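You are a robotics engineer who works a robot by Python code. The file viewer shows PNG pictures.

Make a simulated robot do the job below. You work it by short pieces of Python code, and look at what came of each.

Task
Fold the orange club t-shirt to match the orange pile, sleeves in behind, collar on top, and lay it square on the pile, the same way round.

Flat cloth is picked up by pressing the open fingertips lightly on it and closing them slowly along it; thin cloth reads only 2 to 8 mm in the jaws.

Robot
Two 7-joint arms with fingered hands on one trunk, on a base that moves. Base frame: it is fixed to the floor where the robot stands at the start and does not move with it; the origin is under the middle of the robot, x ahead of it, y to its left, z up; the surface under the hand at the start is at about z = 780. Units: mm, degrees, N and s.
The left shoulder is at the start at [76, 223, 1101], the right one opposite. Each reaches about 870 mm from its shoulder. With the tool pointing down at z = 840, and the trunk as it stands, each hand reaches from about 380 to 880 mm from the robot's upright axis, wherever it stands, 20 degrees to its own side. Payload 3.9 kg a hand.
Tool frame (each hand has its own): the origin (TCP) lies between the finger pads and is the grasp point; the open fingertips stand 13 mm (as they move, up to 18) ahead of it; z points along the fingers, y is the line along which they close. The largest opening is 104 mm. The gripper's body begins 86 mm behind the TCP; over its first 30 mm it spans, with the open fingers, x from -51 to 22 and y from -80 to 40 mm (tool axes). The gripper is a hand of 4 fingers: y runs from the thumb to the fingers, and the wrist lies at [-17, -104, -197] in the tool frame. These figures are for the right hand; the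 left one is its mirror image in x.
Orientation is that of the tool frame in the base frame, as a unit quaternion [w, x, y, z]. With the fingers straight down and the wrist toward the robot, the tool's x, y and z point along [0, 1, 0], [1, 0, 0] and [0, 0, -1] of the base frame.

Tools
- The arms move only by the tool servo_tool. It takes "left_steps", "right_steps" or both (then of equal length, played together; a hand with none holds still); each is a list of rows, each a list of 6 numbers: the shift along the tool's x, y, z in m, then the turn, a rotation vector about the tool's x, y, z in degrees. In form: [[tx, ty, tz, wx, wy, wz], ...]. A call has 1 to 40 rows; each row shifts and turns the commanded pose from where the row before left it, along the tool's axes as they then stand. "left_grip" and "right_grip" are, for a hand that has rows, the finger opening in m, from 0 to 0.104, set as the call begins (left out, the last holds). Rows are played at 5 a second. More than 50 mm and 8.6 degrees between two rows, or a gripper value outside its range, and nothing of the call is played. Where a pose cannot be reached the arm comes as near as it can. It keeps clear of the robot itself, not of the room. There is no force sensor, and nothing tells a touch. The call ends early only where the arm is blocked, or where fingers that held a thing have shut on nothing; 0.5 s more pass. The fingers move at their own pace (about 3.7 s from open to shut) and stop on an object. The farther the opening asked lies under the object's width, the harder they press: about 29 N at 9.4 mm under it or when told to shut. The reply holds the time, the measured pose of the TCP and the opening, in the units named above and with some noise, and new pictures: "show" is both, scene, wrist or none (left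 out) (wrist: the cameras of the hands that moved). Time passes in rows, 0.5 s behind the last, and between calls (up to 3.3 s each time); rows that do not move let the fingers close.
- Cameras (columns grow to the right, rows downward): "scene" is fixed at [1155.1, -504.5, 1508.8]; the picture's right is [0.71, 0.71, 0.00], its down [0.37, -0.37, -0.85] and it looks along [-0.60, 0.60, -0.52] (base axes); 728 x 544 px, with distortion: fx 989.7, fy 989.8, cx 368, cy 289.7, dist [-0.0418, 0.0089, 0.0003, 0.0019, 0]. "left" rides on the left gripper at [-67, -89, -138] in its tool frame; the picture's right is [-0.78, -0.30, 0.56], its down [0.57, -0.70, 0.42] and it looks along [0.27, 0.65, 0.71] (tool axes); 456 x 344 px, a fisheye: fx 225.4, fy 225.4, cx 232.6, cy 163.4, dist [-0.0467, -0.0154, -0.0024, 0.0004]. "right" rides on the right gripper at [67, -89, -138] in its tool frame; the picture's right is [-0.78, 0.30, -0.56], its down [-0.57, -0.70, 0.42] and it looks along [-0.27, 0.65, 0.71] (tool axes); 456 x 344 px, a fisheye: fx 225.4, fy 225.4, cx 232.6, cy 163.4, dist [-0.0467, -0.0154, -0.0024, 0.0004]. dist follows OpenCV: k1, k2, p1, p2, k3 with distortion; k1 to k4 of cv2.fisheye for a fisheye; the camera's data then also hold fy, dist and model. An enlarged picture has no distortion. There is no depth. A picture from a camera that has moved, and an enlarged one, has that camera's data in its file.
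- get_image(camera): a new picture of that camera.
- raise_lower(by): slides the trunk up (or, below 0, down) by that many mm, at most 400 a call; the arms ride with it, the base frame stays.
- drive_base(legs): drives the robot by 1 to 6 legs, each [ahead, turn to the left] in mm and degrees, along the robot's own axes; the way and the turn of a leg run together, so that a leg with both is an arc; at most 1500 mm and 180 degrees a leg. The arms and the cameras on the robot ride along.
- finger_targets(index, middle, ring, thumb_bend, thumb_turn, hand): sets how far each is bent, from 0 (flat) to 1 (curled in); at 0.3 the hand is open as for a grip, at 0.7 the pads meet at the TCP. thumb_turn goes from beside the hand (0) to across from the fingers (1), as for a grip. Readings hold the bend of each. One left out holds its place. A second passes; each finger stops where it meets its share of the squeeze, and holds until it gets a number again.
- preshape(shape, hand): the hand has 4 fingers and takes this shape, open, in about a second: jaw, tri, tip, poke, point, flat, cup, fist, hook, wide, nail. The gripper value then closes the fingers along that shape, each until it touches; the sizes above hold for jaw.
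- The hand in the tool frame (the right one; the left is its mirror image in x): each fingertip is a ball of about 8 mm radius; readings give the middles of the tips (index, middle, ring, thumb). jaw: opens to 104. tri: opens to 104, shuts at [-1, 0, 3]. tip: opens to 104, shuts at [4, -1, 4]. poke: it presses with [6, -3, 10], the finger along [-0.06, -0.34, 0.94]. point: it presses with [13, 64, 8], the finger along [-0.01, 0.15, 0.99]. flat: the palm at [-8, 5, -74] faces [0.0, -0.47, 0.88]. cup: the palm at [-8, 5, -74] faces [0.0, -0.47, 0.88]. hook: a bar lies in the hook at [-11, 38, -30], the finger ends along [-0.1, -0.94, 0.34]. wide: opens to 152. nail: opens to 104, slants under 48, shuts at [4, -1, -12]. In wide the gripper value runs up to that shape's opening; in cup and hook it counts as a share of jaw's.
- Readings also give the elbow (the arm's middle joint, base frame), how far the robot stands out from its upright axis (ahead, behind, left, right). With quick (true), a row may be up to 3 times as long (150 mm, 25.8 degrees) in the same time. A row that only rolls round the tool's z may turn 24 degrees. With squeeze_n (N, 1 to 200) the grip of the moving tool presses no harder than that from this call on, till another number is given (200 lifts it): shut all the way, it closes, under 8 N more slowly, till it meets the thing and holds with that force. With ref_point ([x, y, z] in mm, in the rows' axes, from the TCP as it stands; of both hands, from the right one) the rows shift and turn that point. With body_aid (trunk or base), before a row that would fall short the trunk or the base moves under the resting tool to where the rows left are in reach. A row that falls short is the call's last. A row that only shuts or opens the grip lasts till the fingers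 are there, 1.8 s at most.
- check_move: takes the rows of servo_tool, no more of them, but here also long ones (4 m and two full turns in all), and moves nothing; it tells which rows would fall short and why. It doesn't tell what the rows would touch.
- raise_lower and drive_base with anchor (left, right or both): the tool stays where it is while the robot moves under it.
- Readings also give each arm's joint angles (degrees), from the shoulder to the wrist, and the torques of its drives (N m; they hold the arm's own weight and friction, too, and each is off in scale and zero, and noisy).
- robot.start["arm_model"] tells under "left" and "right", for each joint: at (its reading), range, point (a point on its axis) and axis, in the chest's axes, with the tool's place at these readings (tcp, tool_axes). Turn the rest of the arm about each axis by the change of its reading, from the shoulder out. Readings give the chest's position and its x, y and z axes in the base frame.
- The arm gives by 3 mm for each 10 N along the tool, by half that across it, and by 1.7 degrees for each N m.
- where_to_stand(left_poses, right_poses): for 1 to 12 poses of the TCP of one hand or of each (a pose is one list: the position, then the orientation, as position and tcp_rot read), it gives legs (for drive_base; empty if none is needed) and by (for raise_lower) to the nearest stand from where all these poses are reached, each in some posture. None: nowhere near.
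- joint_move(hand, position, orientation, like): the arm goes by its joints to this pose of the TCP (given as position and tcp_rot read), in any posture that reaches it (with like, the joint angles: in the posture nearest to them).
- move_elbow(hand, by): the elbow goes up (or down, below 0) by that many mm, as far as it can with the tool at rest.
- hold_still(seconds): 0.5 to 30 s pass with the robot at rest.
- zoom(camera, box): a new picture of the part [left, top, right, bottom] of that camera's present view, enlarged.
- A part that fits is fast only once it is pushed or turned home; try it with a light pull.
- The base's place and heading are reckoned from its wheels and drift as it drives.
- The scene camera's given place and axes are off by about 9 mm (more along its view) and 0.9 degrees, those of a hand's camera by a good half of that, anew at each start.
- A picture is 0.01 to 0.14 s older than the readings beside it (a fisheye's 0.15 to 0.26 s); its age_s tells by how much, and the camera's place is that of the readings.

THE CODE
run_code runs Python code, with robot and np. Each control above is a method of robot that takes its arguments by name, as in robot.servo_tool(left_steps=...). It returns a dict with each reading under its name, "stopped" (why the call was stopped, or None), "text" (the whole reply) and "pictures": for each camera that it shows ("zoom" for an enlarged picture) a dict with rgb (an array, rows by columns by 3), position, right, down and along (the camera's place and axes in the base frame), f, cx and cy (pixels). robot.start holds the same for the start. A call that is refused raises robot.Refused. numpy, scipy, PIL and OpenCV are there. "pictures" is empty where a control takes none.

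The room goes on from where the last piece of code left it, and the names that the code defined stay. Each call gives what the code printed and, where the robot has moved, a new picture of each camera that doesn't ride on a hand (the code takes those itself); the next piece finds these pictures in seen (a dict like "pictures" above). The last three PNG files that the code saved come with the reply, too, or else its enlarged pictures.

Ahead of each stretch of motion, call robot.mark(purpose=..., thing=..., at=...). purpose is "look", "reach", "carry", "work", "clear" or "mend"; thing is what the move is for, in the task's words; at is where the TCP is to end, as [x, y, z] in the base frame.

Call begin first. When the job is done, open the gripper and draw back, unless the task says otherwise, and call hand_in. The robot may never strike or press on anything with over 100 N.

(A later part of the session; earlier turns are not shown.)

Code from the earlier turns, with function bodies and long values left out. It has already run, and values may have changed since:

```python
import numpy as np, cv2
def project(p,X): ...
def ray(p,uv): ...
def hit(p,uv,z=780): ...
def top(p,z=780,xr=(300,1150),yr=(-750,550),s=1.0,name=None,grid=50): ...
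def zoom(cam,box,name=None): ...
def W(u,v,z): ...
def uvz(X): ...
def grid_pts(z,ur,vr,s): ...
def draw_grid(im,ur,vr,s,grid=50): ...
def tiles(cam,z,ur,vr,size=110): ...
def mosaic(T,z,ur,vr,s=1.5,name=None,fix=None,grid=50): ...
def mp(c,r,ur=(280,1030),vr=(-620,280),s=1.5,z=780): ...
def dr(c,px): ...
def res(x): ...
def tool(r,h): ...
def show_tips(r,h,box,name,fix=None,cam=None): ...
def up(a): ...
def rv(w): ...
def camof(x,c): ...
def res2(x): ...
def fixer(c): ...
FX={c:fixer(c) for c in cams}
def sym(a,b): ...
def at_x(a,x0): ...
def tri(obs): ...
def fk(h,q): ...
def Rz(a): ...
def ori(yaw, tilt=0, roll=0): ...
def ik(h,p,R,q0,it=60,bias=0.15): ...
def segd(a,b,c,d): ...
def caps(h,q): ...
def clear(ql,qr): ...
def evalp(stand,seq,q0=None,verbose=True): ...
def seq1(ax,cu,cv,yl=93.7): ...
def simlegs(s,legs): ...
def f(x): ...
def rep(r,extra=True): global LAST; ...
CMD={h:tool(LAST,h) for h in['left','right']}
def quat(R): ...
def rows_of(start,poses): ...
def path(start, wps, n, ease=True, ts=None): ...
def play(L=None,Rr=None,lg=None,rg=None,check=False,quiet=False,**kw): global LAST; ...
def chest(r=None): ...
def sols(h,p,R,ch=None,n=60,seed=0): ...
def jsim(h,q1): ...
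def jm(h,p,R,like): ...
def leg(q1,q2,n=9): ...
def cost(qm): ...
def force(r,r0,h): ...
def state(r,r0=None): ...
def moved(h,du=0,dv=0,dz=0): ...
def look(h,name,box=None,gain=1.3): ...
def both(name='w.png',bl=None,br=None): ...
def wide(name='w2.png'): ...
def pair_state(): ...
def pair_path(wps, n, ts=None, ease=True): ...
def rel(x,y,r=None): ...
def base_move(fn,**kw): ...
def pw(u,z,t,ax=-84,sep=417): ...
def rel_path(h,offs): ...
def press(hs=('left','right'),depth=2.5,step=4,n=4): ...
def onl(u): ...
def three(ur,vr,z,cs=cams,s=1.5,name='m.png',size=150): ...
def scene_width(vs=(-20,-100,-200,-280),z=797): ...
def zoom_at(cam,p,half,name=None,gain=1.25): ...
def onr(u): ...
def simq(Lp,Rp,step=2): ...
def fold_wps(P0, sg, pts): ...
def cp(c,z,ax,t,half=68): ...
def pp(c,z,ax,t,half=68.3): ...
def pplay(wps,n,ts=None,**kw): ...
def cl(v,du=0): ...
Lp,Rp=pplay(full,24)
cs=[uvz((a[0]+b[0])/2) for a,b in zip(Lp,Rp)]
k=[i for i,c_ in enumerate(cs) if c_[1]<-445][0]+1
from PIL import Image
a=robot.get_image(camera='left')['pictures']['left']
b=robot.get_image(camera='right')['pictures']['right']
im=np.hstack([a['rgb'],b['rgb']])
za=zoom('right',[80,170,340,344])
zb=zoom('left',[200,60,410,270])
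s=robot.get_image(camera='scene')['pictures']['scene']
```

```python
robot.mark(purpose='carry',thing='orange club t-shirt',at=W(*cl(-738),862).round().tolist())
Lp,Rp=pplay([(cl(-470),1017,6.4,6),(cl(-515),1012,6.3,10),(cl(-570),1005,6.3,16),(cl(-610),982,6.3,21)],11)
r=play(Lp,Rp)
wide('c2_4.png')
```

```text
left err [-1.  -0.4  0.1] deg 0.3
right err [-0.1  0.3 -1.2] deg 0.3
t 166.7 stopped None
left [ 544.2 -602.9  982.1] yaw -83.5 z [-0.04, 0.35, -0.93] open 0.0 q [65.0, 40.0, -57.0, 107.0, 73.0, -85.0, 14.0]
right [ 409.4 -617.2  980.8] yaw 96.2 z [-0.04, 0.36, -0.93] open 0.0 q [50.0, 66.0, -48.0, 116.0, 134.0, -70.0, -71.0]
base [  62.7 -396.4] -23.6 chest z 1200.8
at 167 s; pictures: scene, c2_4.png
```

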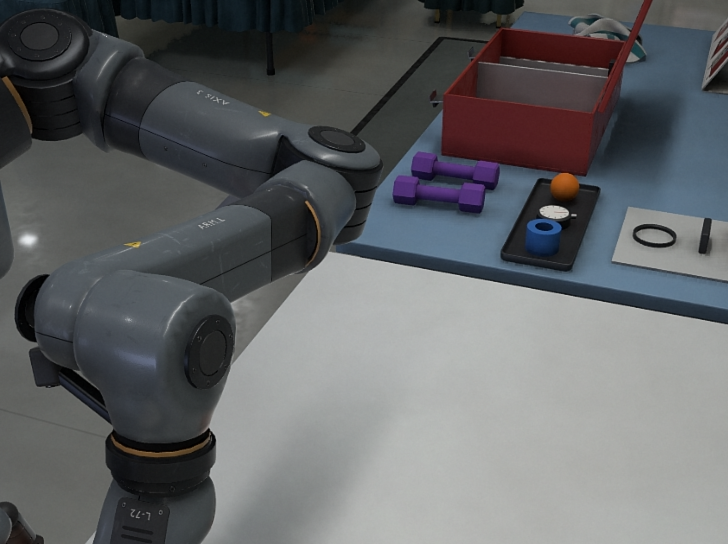

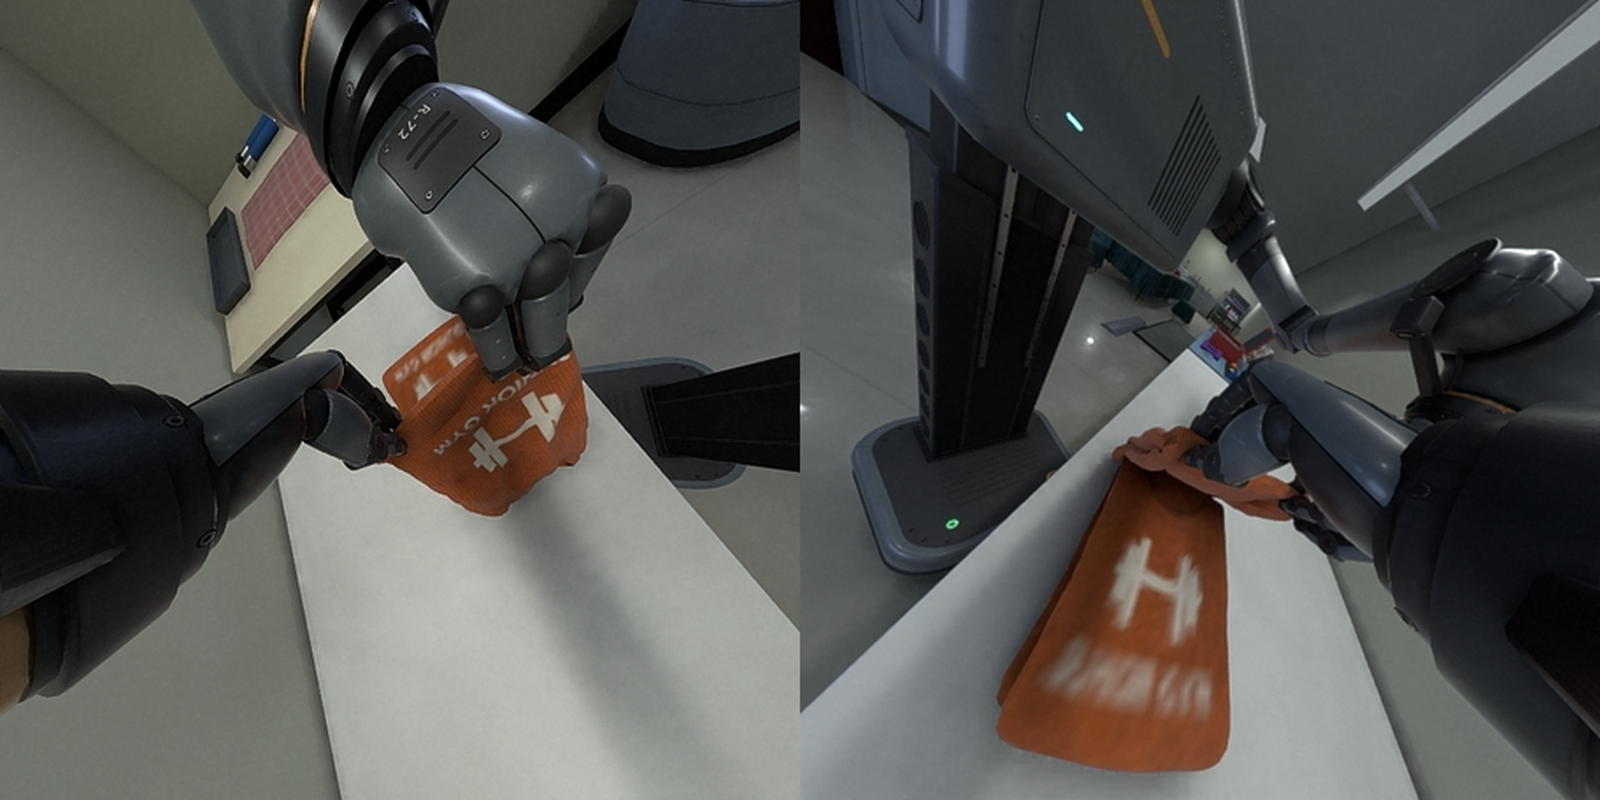

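```python
zl=zoom_at('left',(470,-540,860),75,'c2_5.png',1.4)
zr=zoom_at('right',(460,-560,850),60,'c2_6.png',1.6)
T=tiles('left',835,(340,640),(-800,-440)); mosaic(T,835,(340,640),(-800,-440),2.5,'c2_7.png',FX['left'],50)
```

```text
at 167 s; pictures: c2_5.png, c2_6.png, c2_7.png
```

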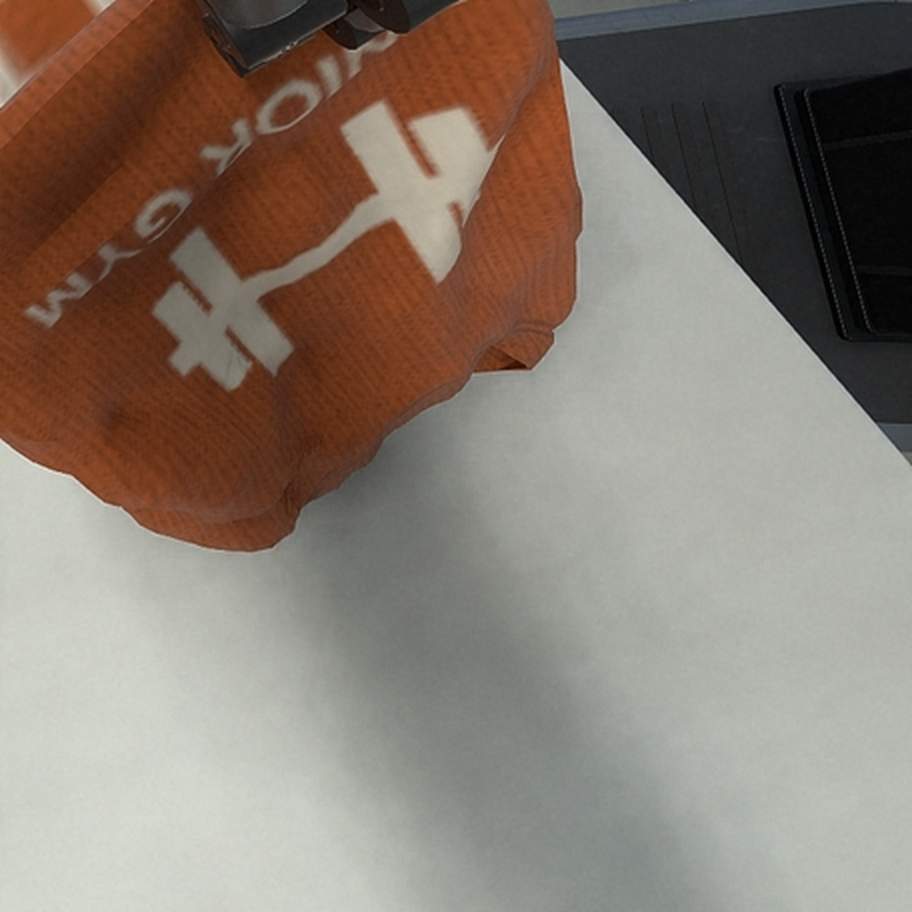

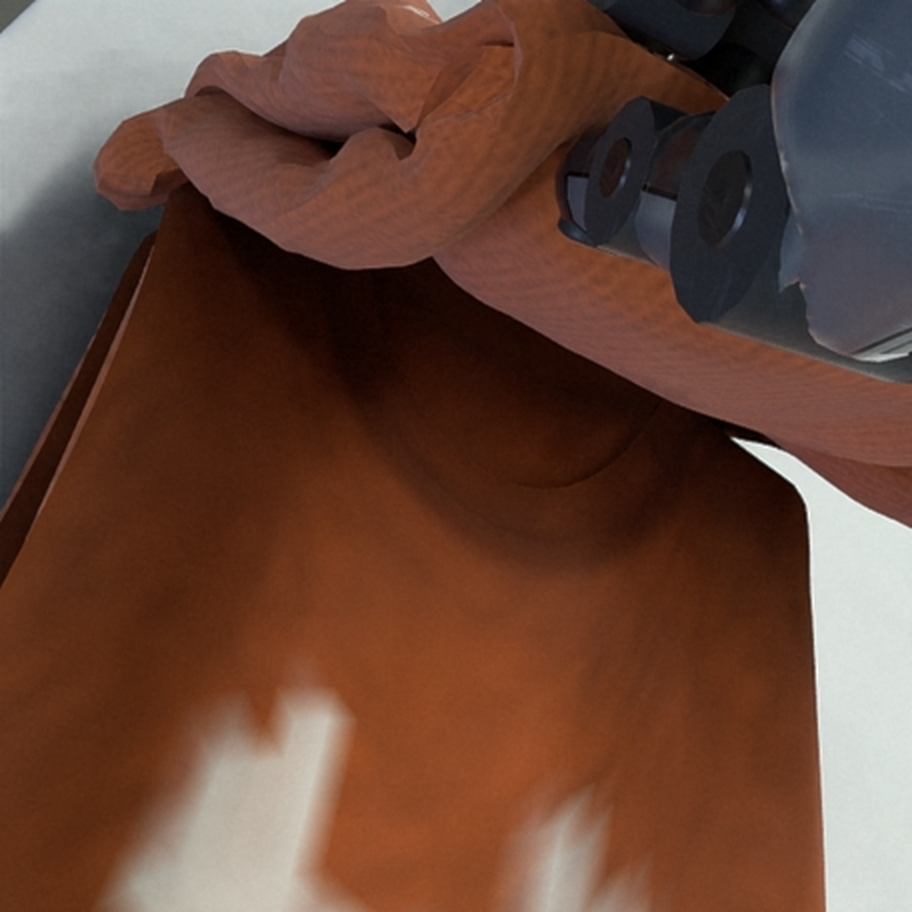

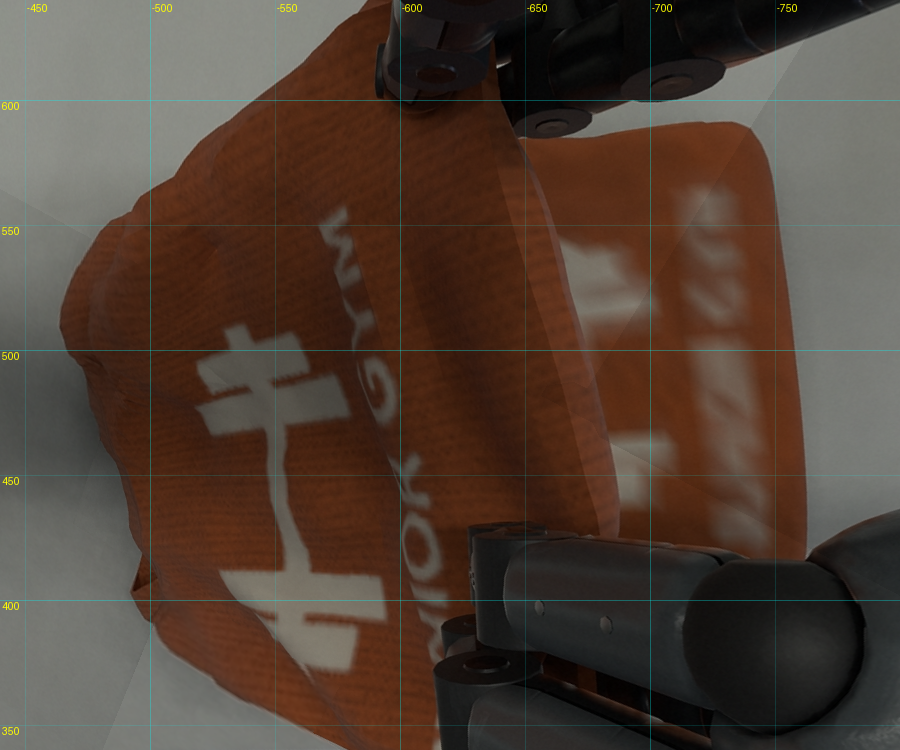

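```python
Lp,Rp=pplay([(cl(-668),932,6.3,27),(cl(-708),893,6.3,31)],8)
r=play(Lp,Rp)
T=tiles('left',850,(340,640),(-800,-440)); mosaic(T,850,(340,640),(-800,-440),2.5,'c2_8.png',FX['left'],50)
wide('c2_9.png')
```

```text
left err [-0.4 -0.6  0.8] deg 0.2
right err [ 0.2  1.  -0.9] deg 0.3
t 169.2 stopped None
left [ 555.6 -701.1  893.8] yaw -83.9 z [-0.06, 0.51, -0.86] open 0.0 q [74.0, 12.0, -68.0, 65.0, 72.0, -82.0, 5.0]
right [ 420.5 -714.5  892.1] yaw 96.1 z [-0.05, 0.51, -0.86] open 0.0 q [42.0, 58.0, -48.0, 88.0, 139.0, -86.0, -94.0]
base [  62.7 -396.4] -23.6 chest z 1200.8
at 170 s; pictures: scene, c2_8.png, c2_9.png
```

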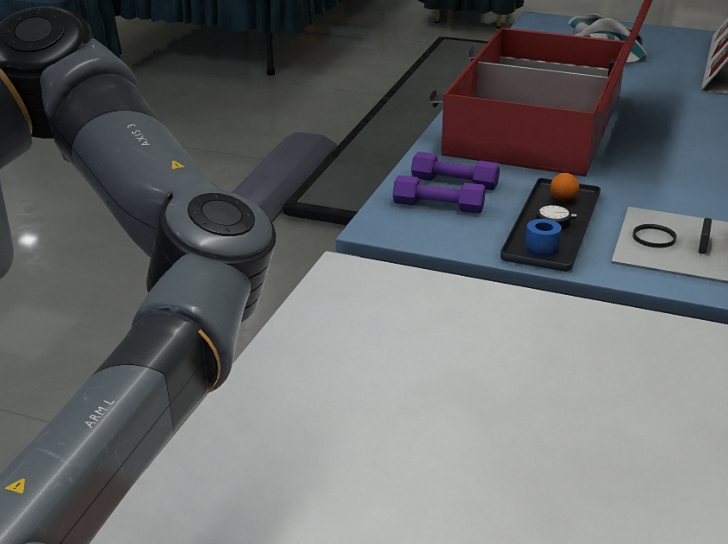

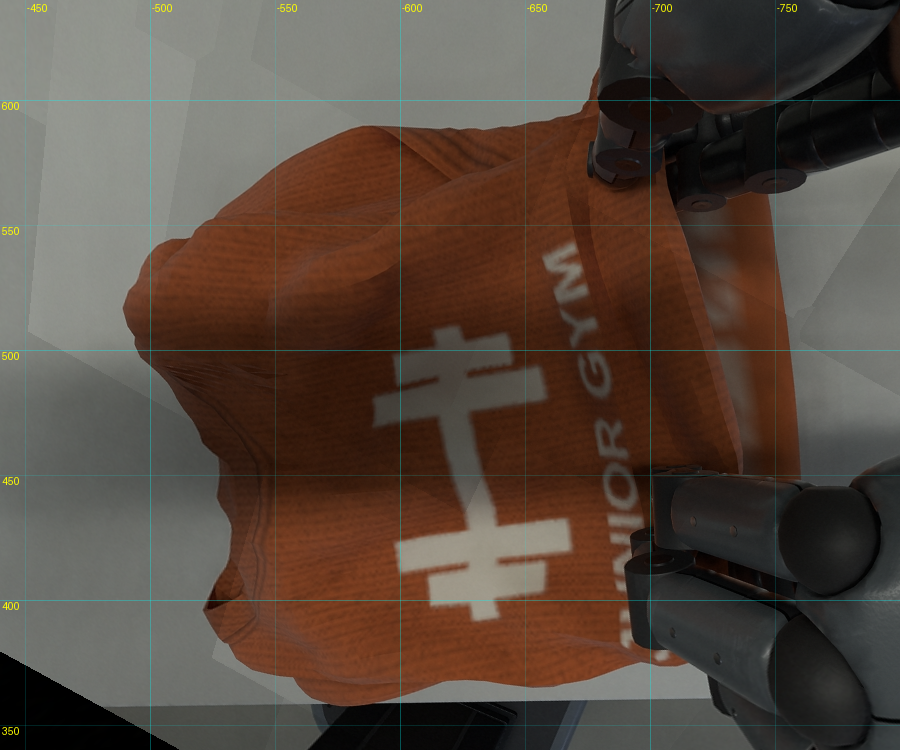

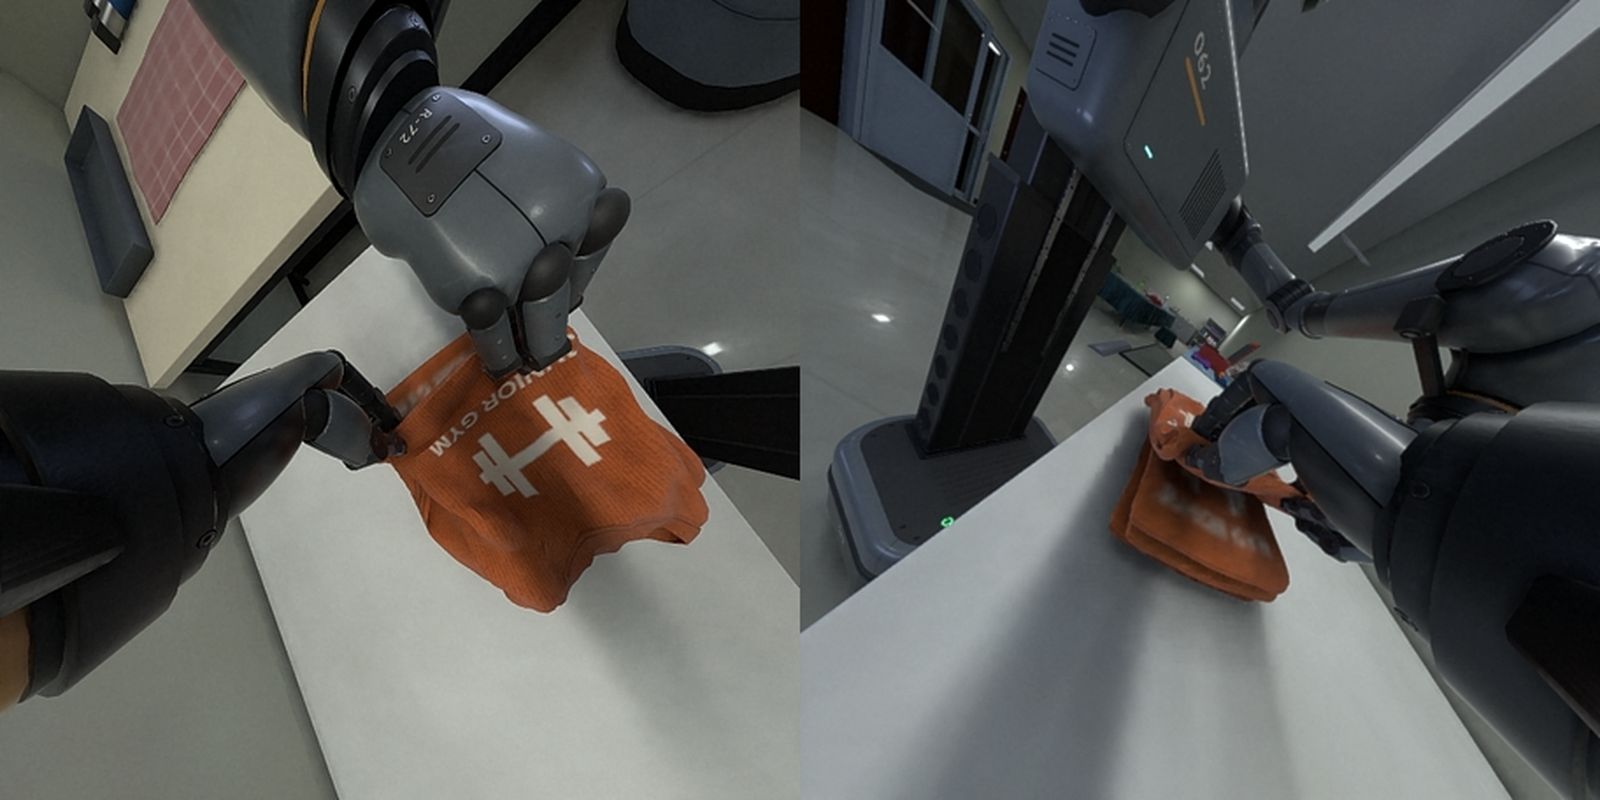

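```python
zl=zoom_at('left',(460,-540,850),85,'c2_10.png',1.5)
zr=zoom_at('right',(460,-700,850),75,'c2_11.png',1.8)
print(uvz(zl['position']),uvz(zr['position']))
print(uvz(CMD['left'][0]),uvz(CMD['right'][0]))
```

```text
[ 485.8 -699.8 1058. ] [ 368.9 -863.9  967.5]
[ 556.  -700.5  893. ] [ 420.3 -715.5  893. ]
at 170 s; pictures: c2_10.png, c2_11.png
```

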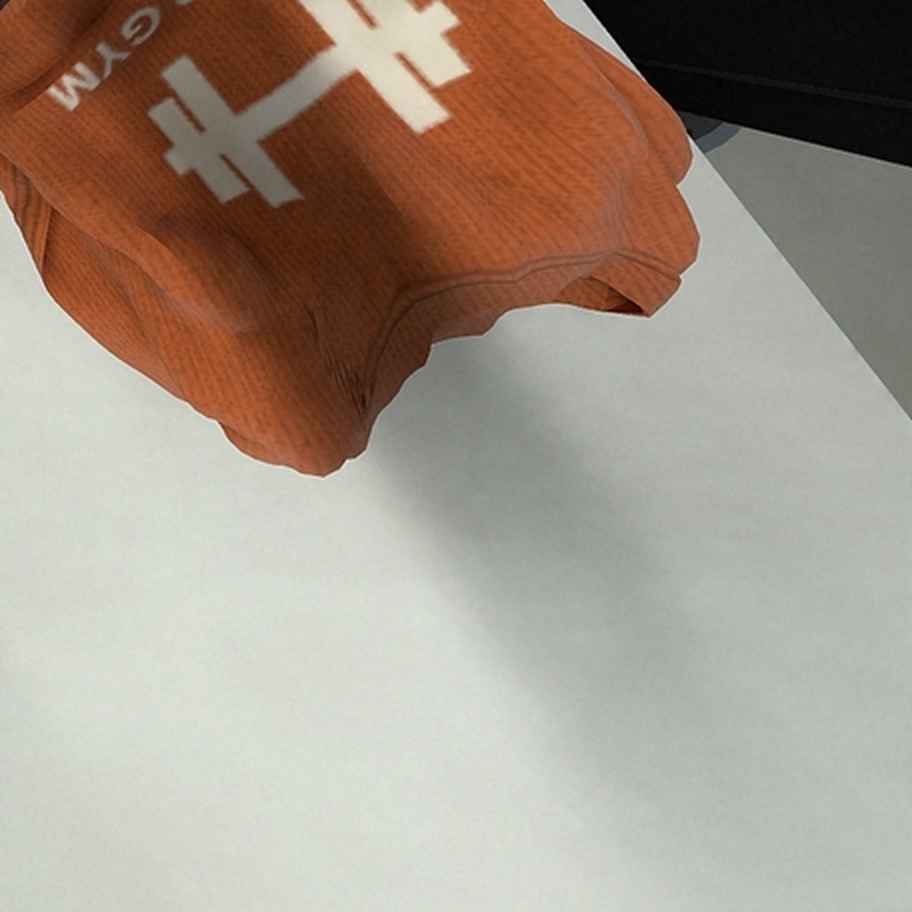

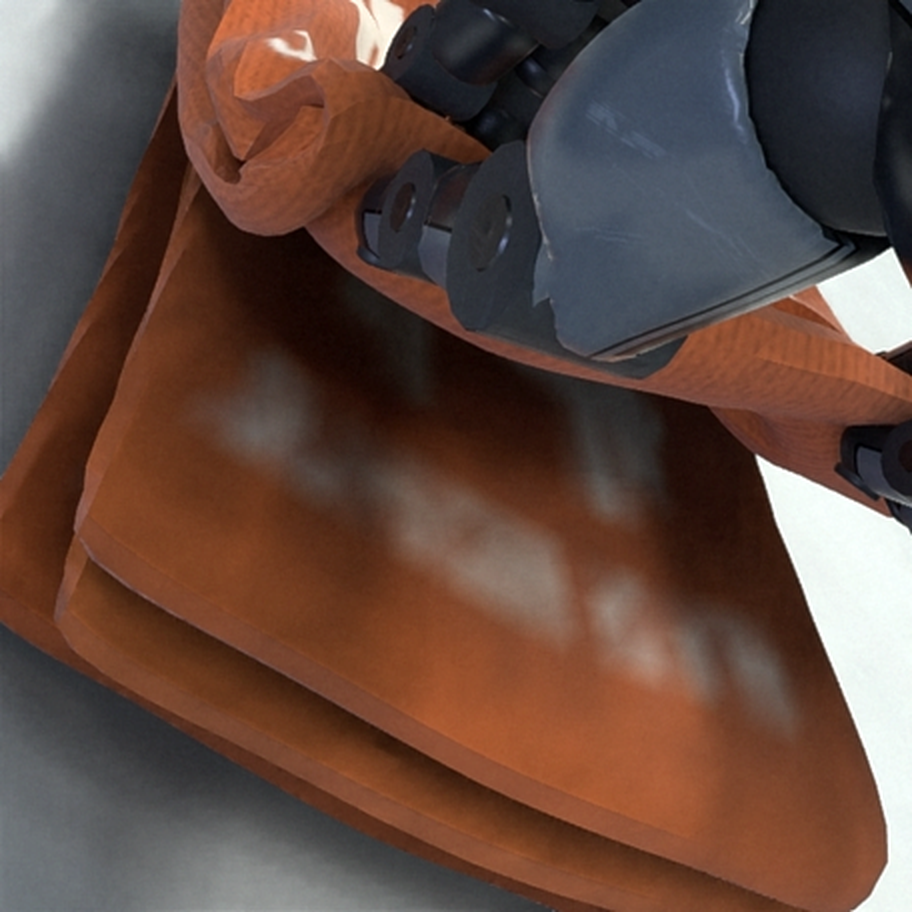

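```python
Lp,Rp=pplay([(cl(-724),877,4.0,32.5),(cl(-736),863,1.8,34)],5)
r=play(Lp,Rp,check=True)
r=play(Lp,Rp)
T=tiles('left',855,(340,640),(-800,-440)); mosaic(T,855,(340,640),(-800,-440),2.5,'c2_12.png',FX['left'],50)
zr=zoom_at('right',(460,-720,850),85,'c2_13.png',1.8)
```

```text
every row is in reach
left fingertips at the last pose, as now bent (base frame): [[815.0, -427.0, 857.0], [832.0, -419.0, 856.0], [847.0, -410.0, 863.0], [816.0, -411.0, 868.0]]
right fingertips at the last pose, as now bent (base frame): [[689.0, -480.0, 862.0], [705.0, -471.0, 861.0], [725.0, -468.0, 863.0], [705.0, -490.0, 853.0]]
left err [-0.7 -1.   0.2] deg 0.3
right err [-0.1  0.1 -0.4] deg 0.2
t 171.6 stopped None
left [ 558.8 -734.8  863.2] yaw -88.6 z [-0.02, 0.56, -0.83] open 0.0 q [80.0, -6.0, -70.0, 34.0, 75.0, -78.0, -11.0]
right [ 422.9 -738.   862.6] yaw 91.9 z [-0.02, 0.56, -0.83] open 0.0 q [39.0, 56.0, -46.0, 80.0, 139.0, -88.0, -99.0]
base [  62.7 -396.4] -23.6 chest z 1201.1
at 172 s; pictures: scene, c2_12.png, c2_13.png
```

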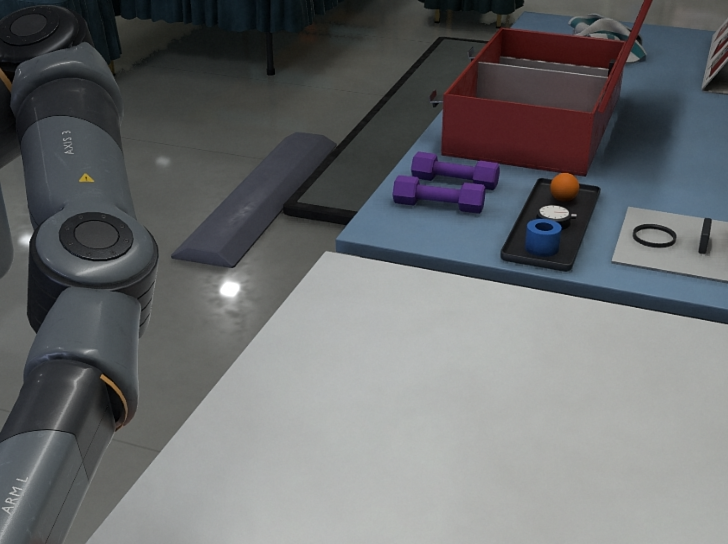

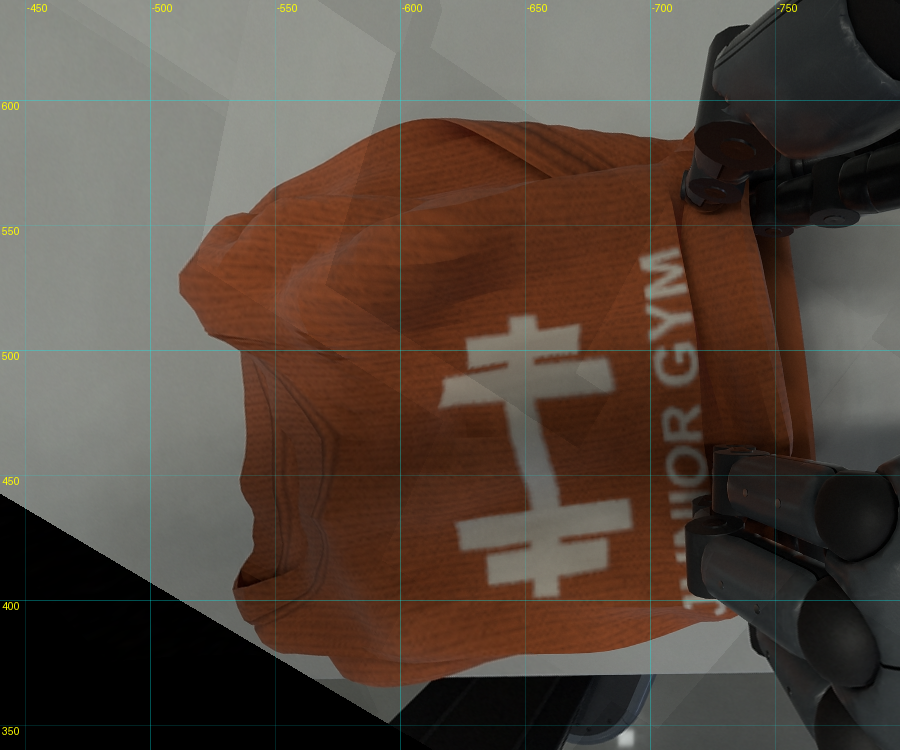

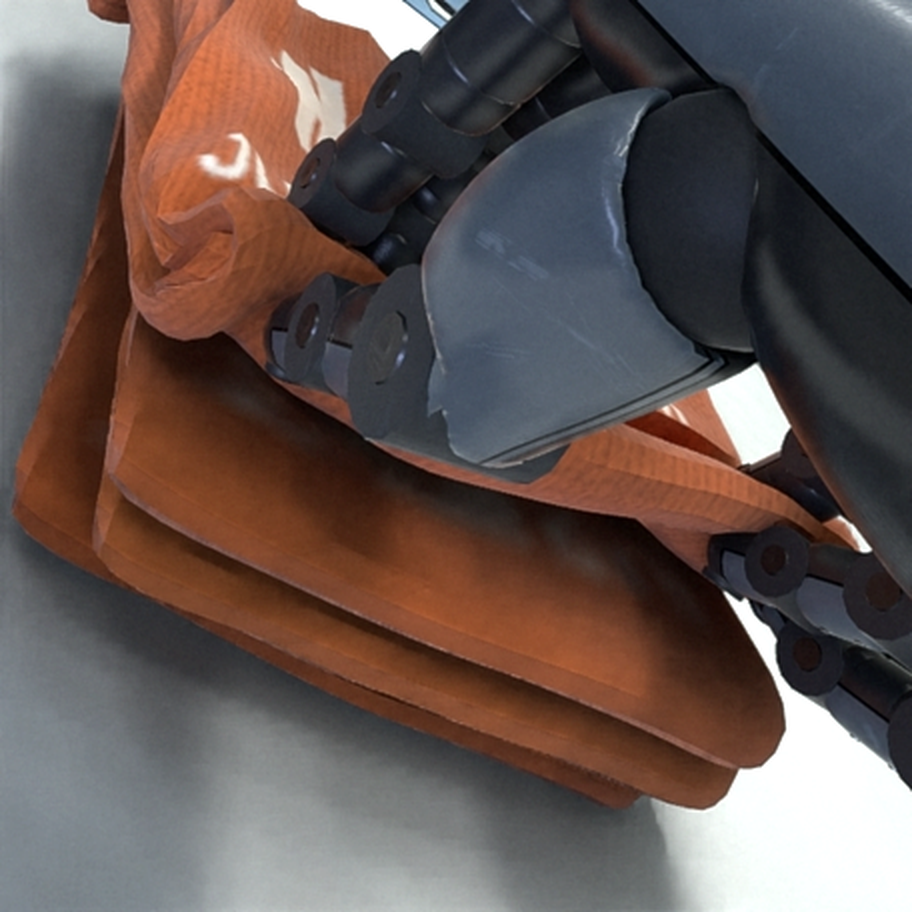

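```python
zl=zoom_at('left',(560,-630,850),62,'c2_14.png',1.6)
zl2=zoom_at('left',(400,-590,850),62,'c2_15.png',1.5)
print(uvz(zl['position']))
```

```text
[ 489.8 -736.  1027.6]
at 172 s; pictures: c2_14.png, c2_15.png
```

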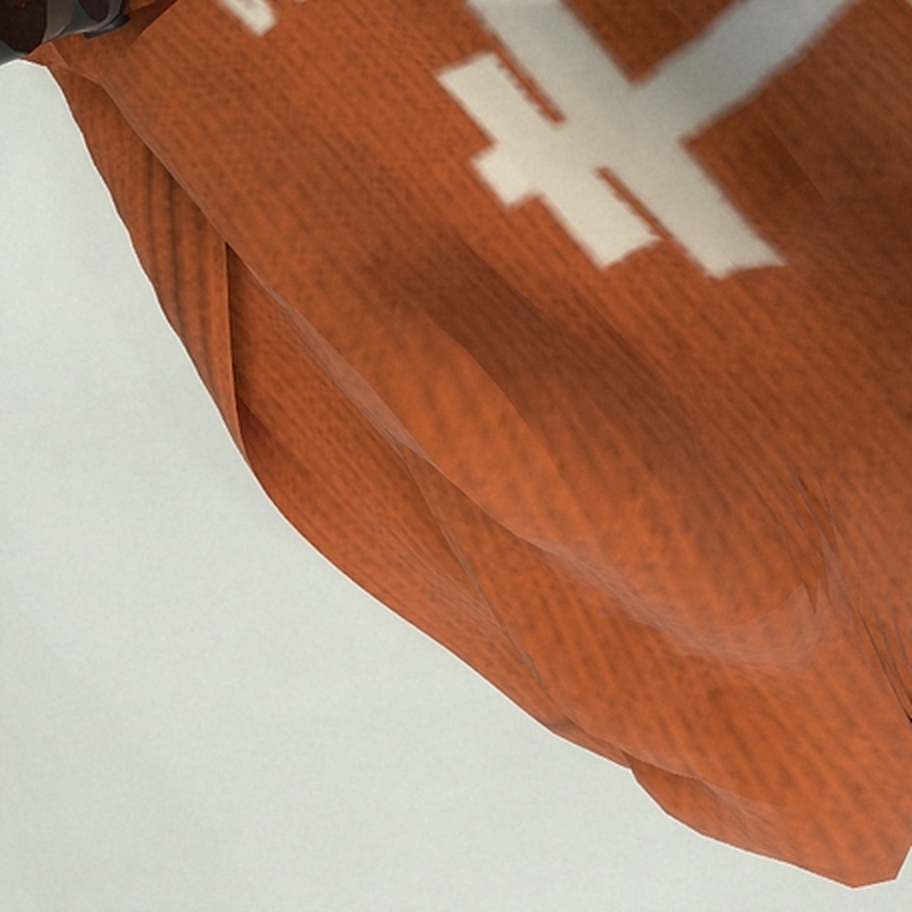

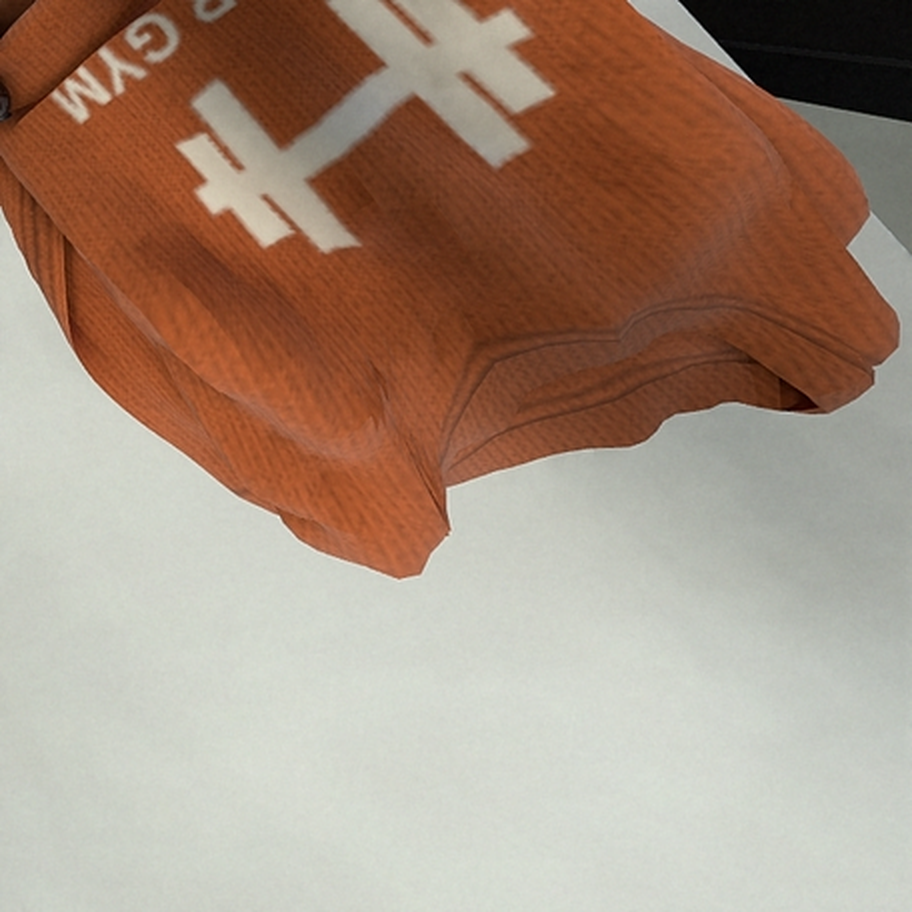

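```python
robot.mark(purpose='clear',thing='orange club t-shirt',at=W(*cl(-752),866).round().tolist())
Lp,Rp=pplay([(cl(-738),863,1.8,34),(cl(-752),866,2.5,31)],7,ts=[0,0.45,1])
r=play(Lp,Rp,check=True)
if 'every row' in r['text']:
    r=play(Lp,Rp,lg=36,rg=36)
    T=tiles('left',855,(340,640),(-800,-440)); mosaic(T,855,(340,640),(-800,-440),2.5,'c2_16.png',FX['left'],50)
    zr=zoom_at('right',(460,-720,850),85,'c2_17.png',1.8)
```

```text
every row is in reach
left fingertips at the last pose, as now bent (base frame): [[823.0, -439.0, 860.0], [840.0, -432.0, 859.0], [855.0, -422.0, 866.0], [824.0, -424.0, 871.0]]
right fingertips at the last pose, as now bent (base frame): [[698.0, -495.0, 864.0], [713.0, -485.0, 864.0], [733.0, -482.0, 866.0], [714.0, -505.0, 857.0]]
left err [-0.4 -0.8  0.1] deg 0.2
right err [ 0.1  0.2 -1.1] deg 0.3
t 174.4 stopped None
left [ 560.8 -749.8  866.1] yaw -87.3 z [-0.02, 0.52, -0.86] open 37.4 q [85.0, -8.0, -81.0, 29.0, 90.0, -72.0, -12.0]
right [ 424.9 -754.7  864.9] yaw 92.6 z [-0.02, 0.52, -0.86] open 37.4 q [40.0, 57.0, -46.0, 78.0, 137.0, -89.0, -99.0]
base [  62.7 -396.4] -23.6 chest z 1201.1
at 174 s; pictures: scene, c2_16.png, c2_17.png
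```

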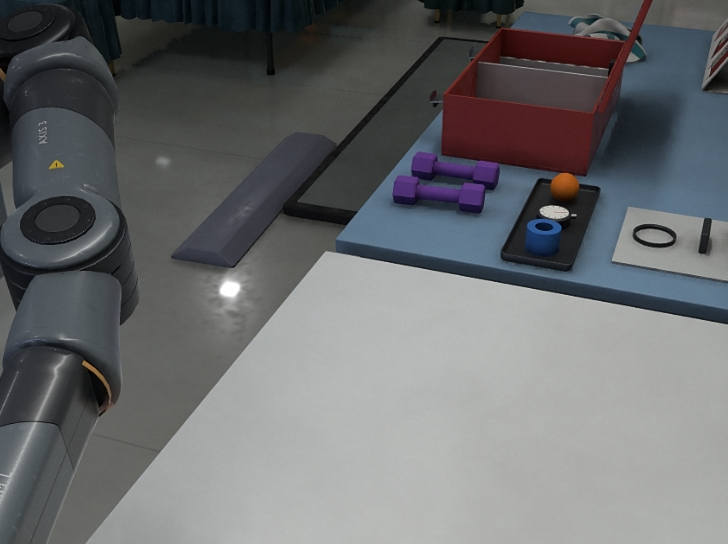

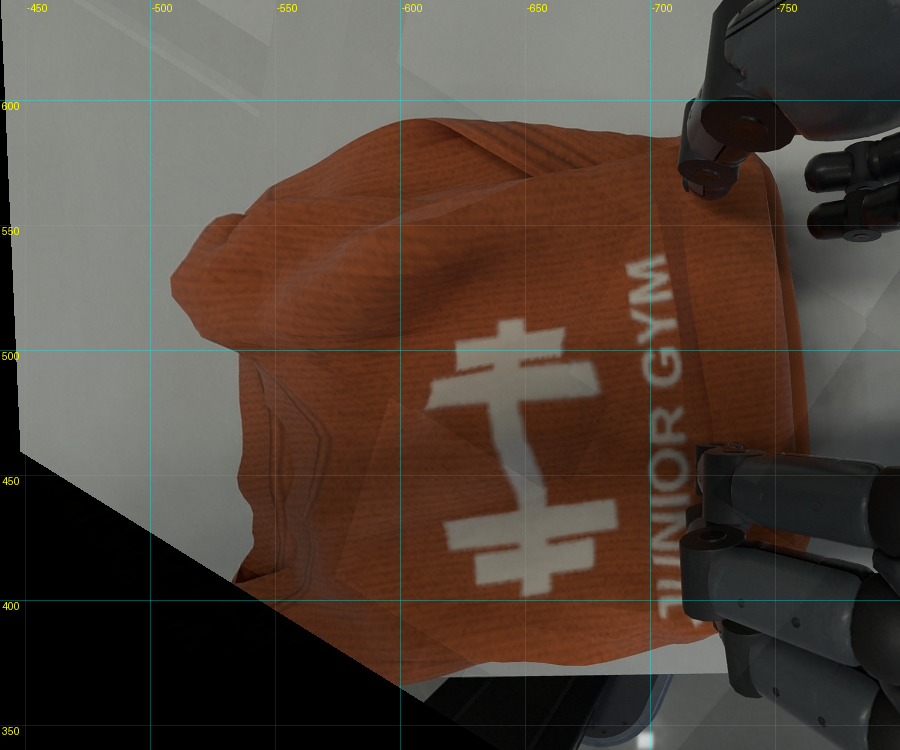

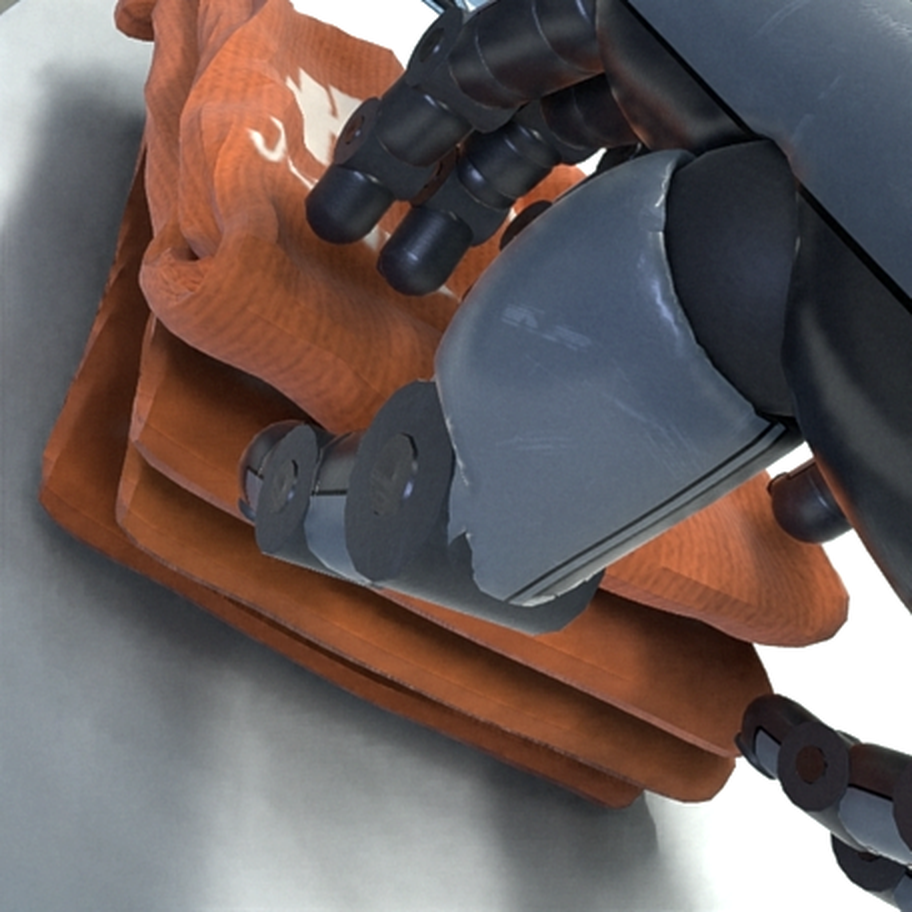

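```python
robot.mark(purpose='clear',thing='orange club t-shirt',at=W(590,-660,1000).round().tolist())
Lp=path(CMD['left'],[((562,-752,900),ori(-87.5,-30)),((590,-665,1000),ori(-86,-27))],9)
Rp=path(CMD['right'],[((425,-759,900),ori(92.5,27)),((365,-770,1000),ori(80,5))],9)
r=play(Lp,Rp,check=True)
if 'every row' in r['text']:
    r=play(Lp,Rp)
    TL=tiles('left',850,(340,640),(-800,-440),70); mosaic(TL,850,(340,640),(-800,-440),2.5,'c2_18.png',FX['left'],50)
    TR=tiles('right',850,(340,640),(-800,-440),70); mosaic(TR,850,(340,640),(-800,-440),2.5,'c2_19.png',FX['right'],50)
    print(uvz(TL[0]['position']),uvz(TR[0]['position']))
```

```text
every row is in reach
left fingertips at the last pose, as now bent (base frame): [[821.0, -370.0, 985.0], [839.0, -360.0, 985.0], [858.0, -351.0, 989.0], [806.0, -325.0, 1010.0]]
right fingertips at the last pose, as now bent (base frame): [[645.0, -515.0, 998.0], [664.0, -510.0, 998.0], [685.0, -504.0, 1001.0], [668.0, -563.0, 994.0]]
left err [-0.8 -0.6  0.5] deg 0.2
right err [ 0.4  0.9 -0.5] deg 0.3
t 176.7 stopped None
left [ 589.2 -665.6 1000.5] yaw -85.8 z [-0.03, 0.45, -0.89] open 37.4 q [90.0, 30.0, -76.0, 78.0, 93.0, -77.0, 4.0]
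right [ 365.4 -769.1  999.5] yaw 80.2 z [0.02, 0.09, -1.0] open 37.4 q [44.0, 92.0, -41.0, 121.0, 135.0, -70.0, -71.0]
base [  62.7 -396.4] -23.6 chest z 1199.9
[ 521.1 -653.2 1164. ] [ 281.8 -858.  1128. ]
at 177 s; pictures: scene, c2_18.png, c2_19.png
```

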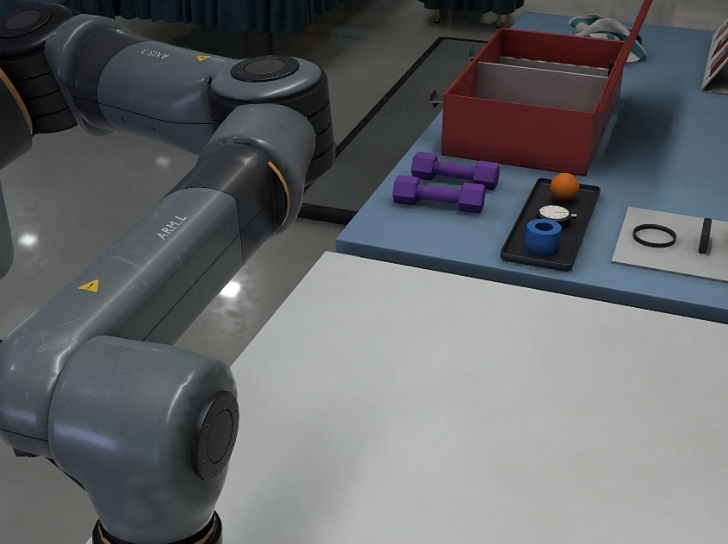

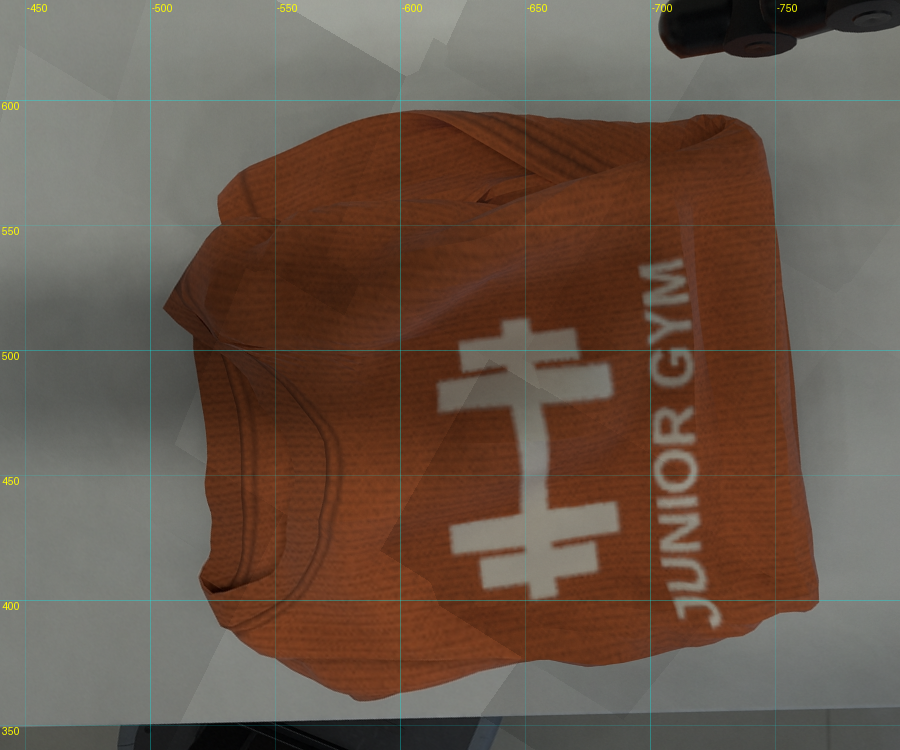

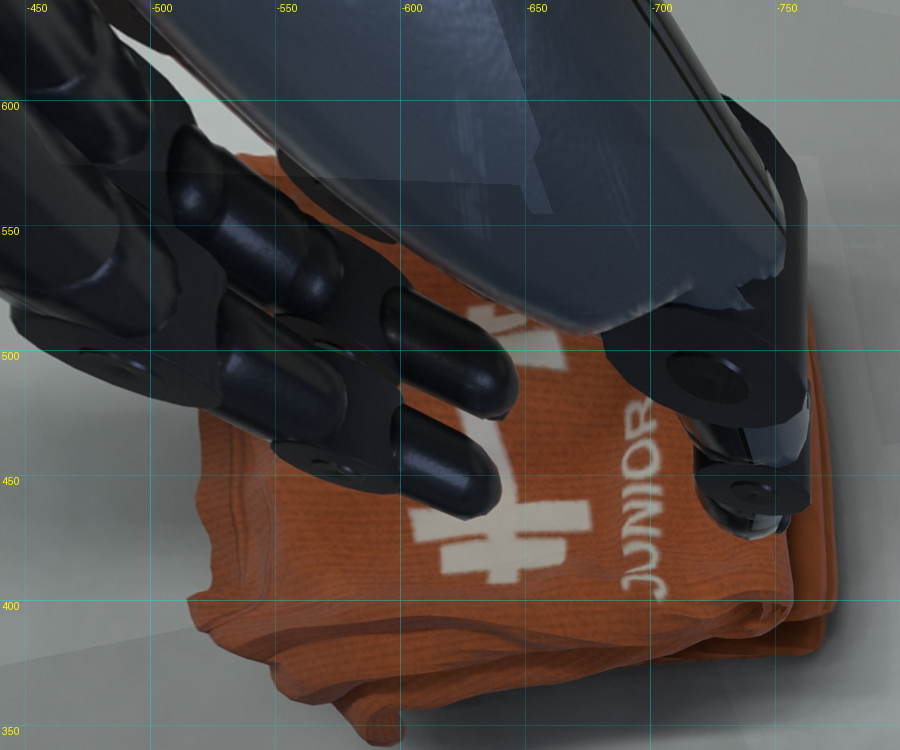

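```python
z1=zoom_at('left',(565,-620,850),52,'c2_20.png',1.7)
z2=zoom_at('right',(385,-620,840),42,'c2_21.png',1.6)
z3=zoom_at('left',(400,-590,850),42,'c2_22.png',1.6)
```

```text
at 177 s; pictures: c2_20.png, c2_21.png, c2_22.png
```

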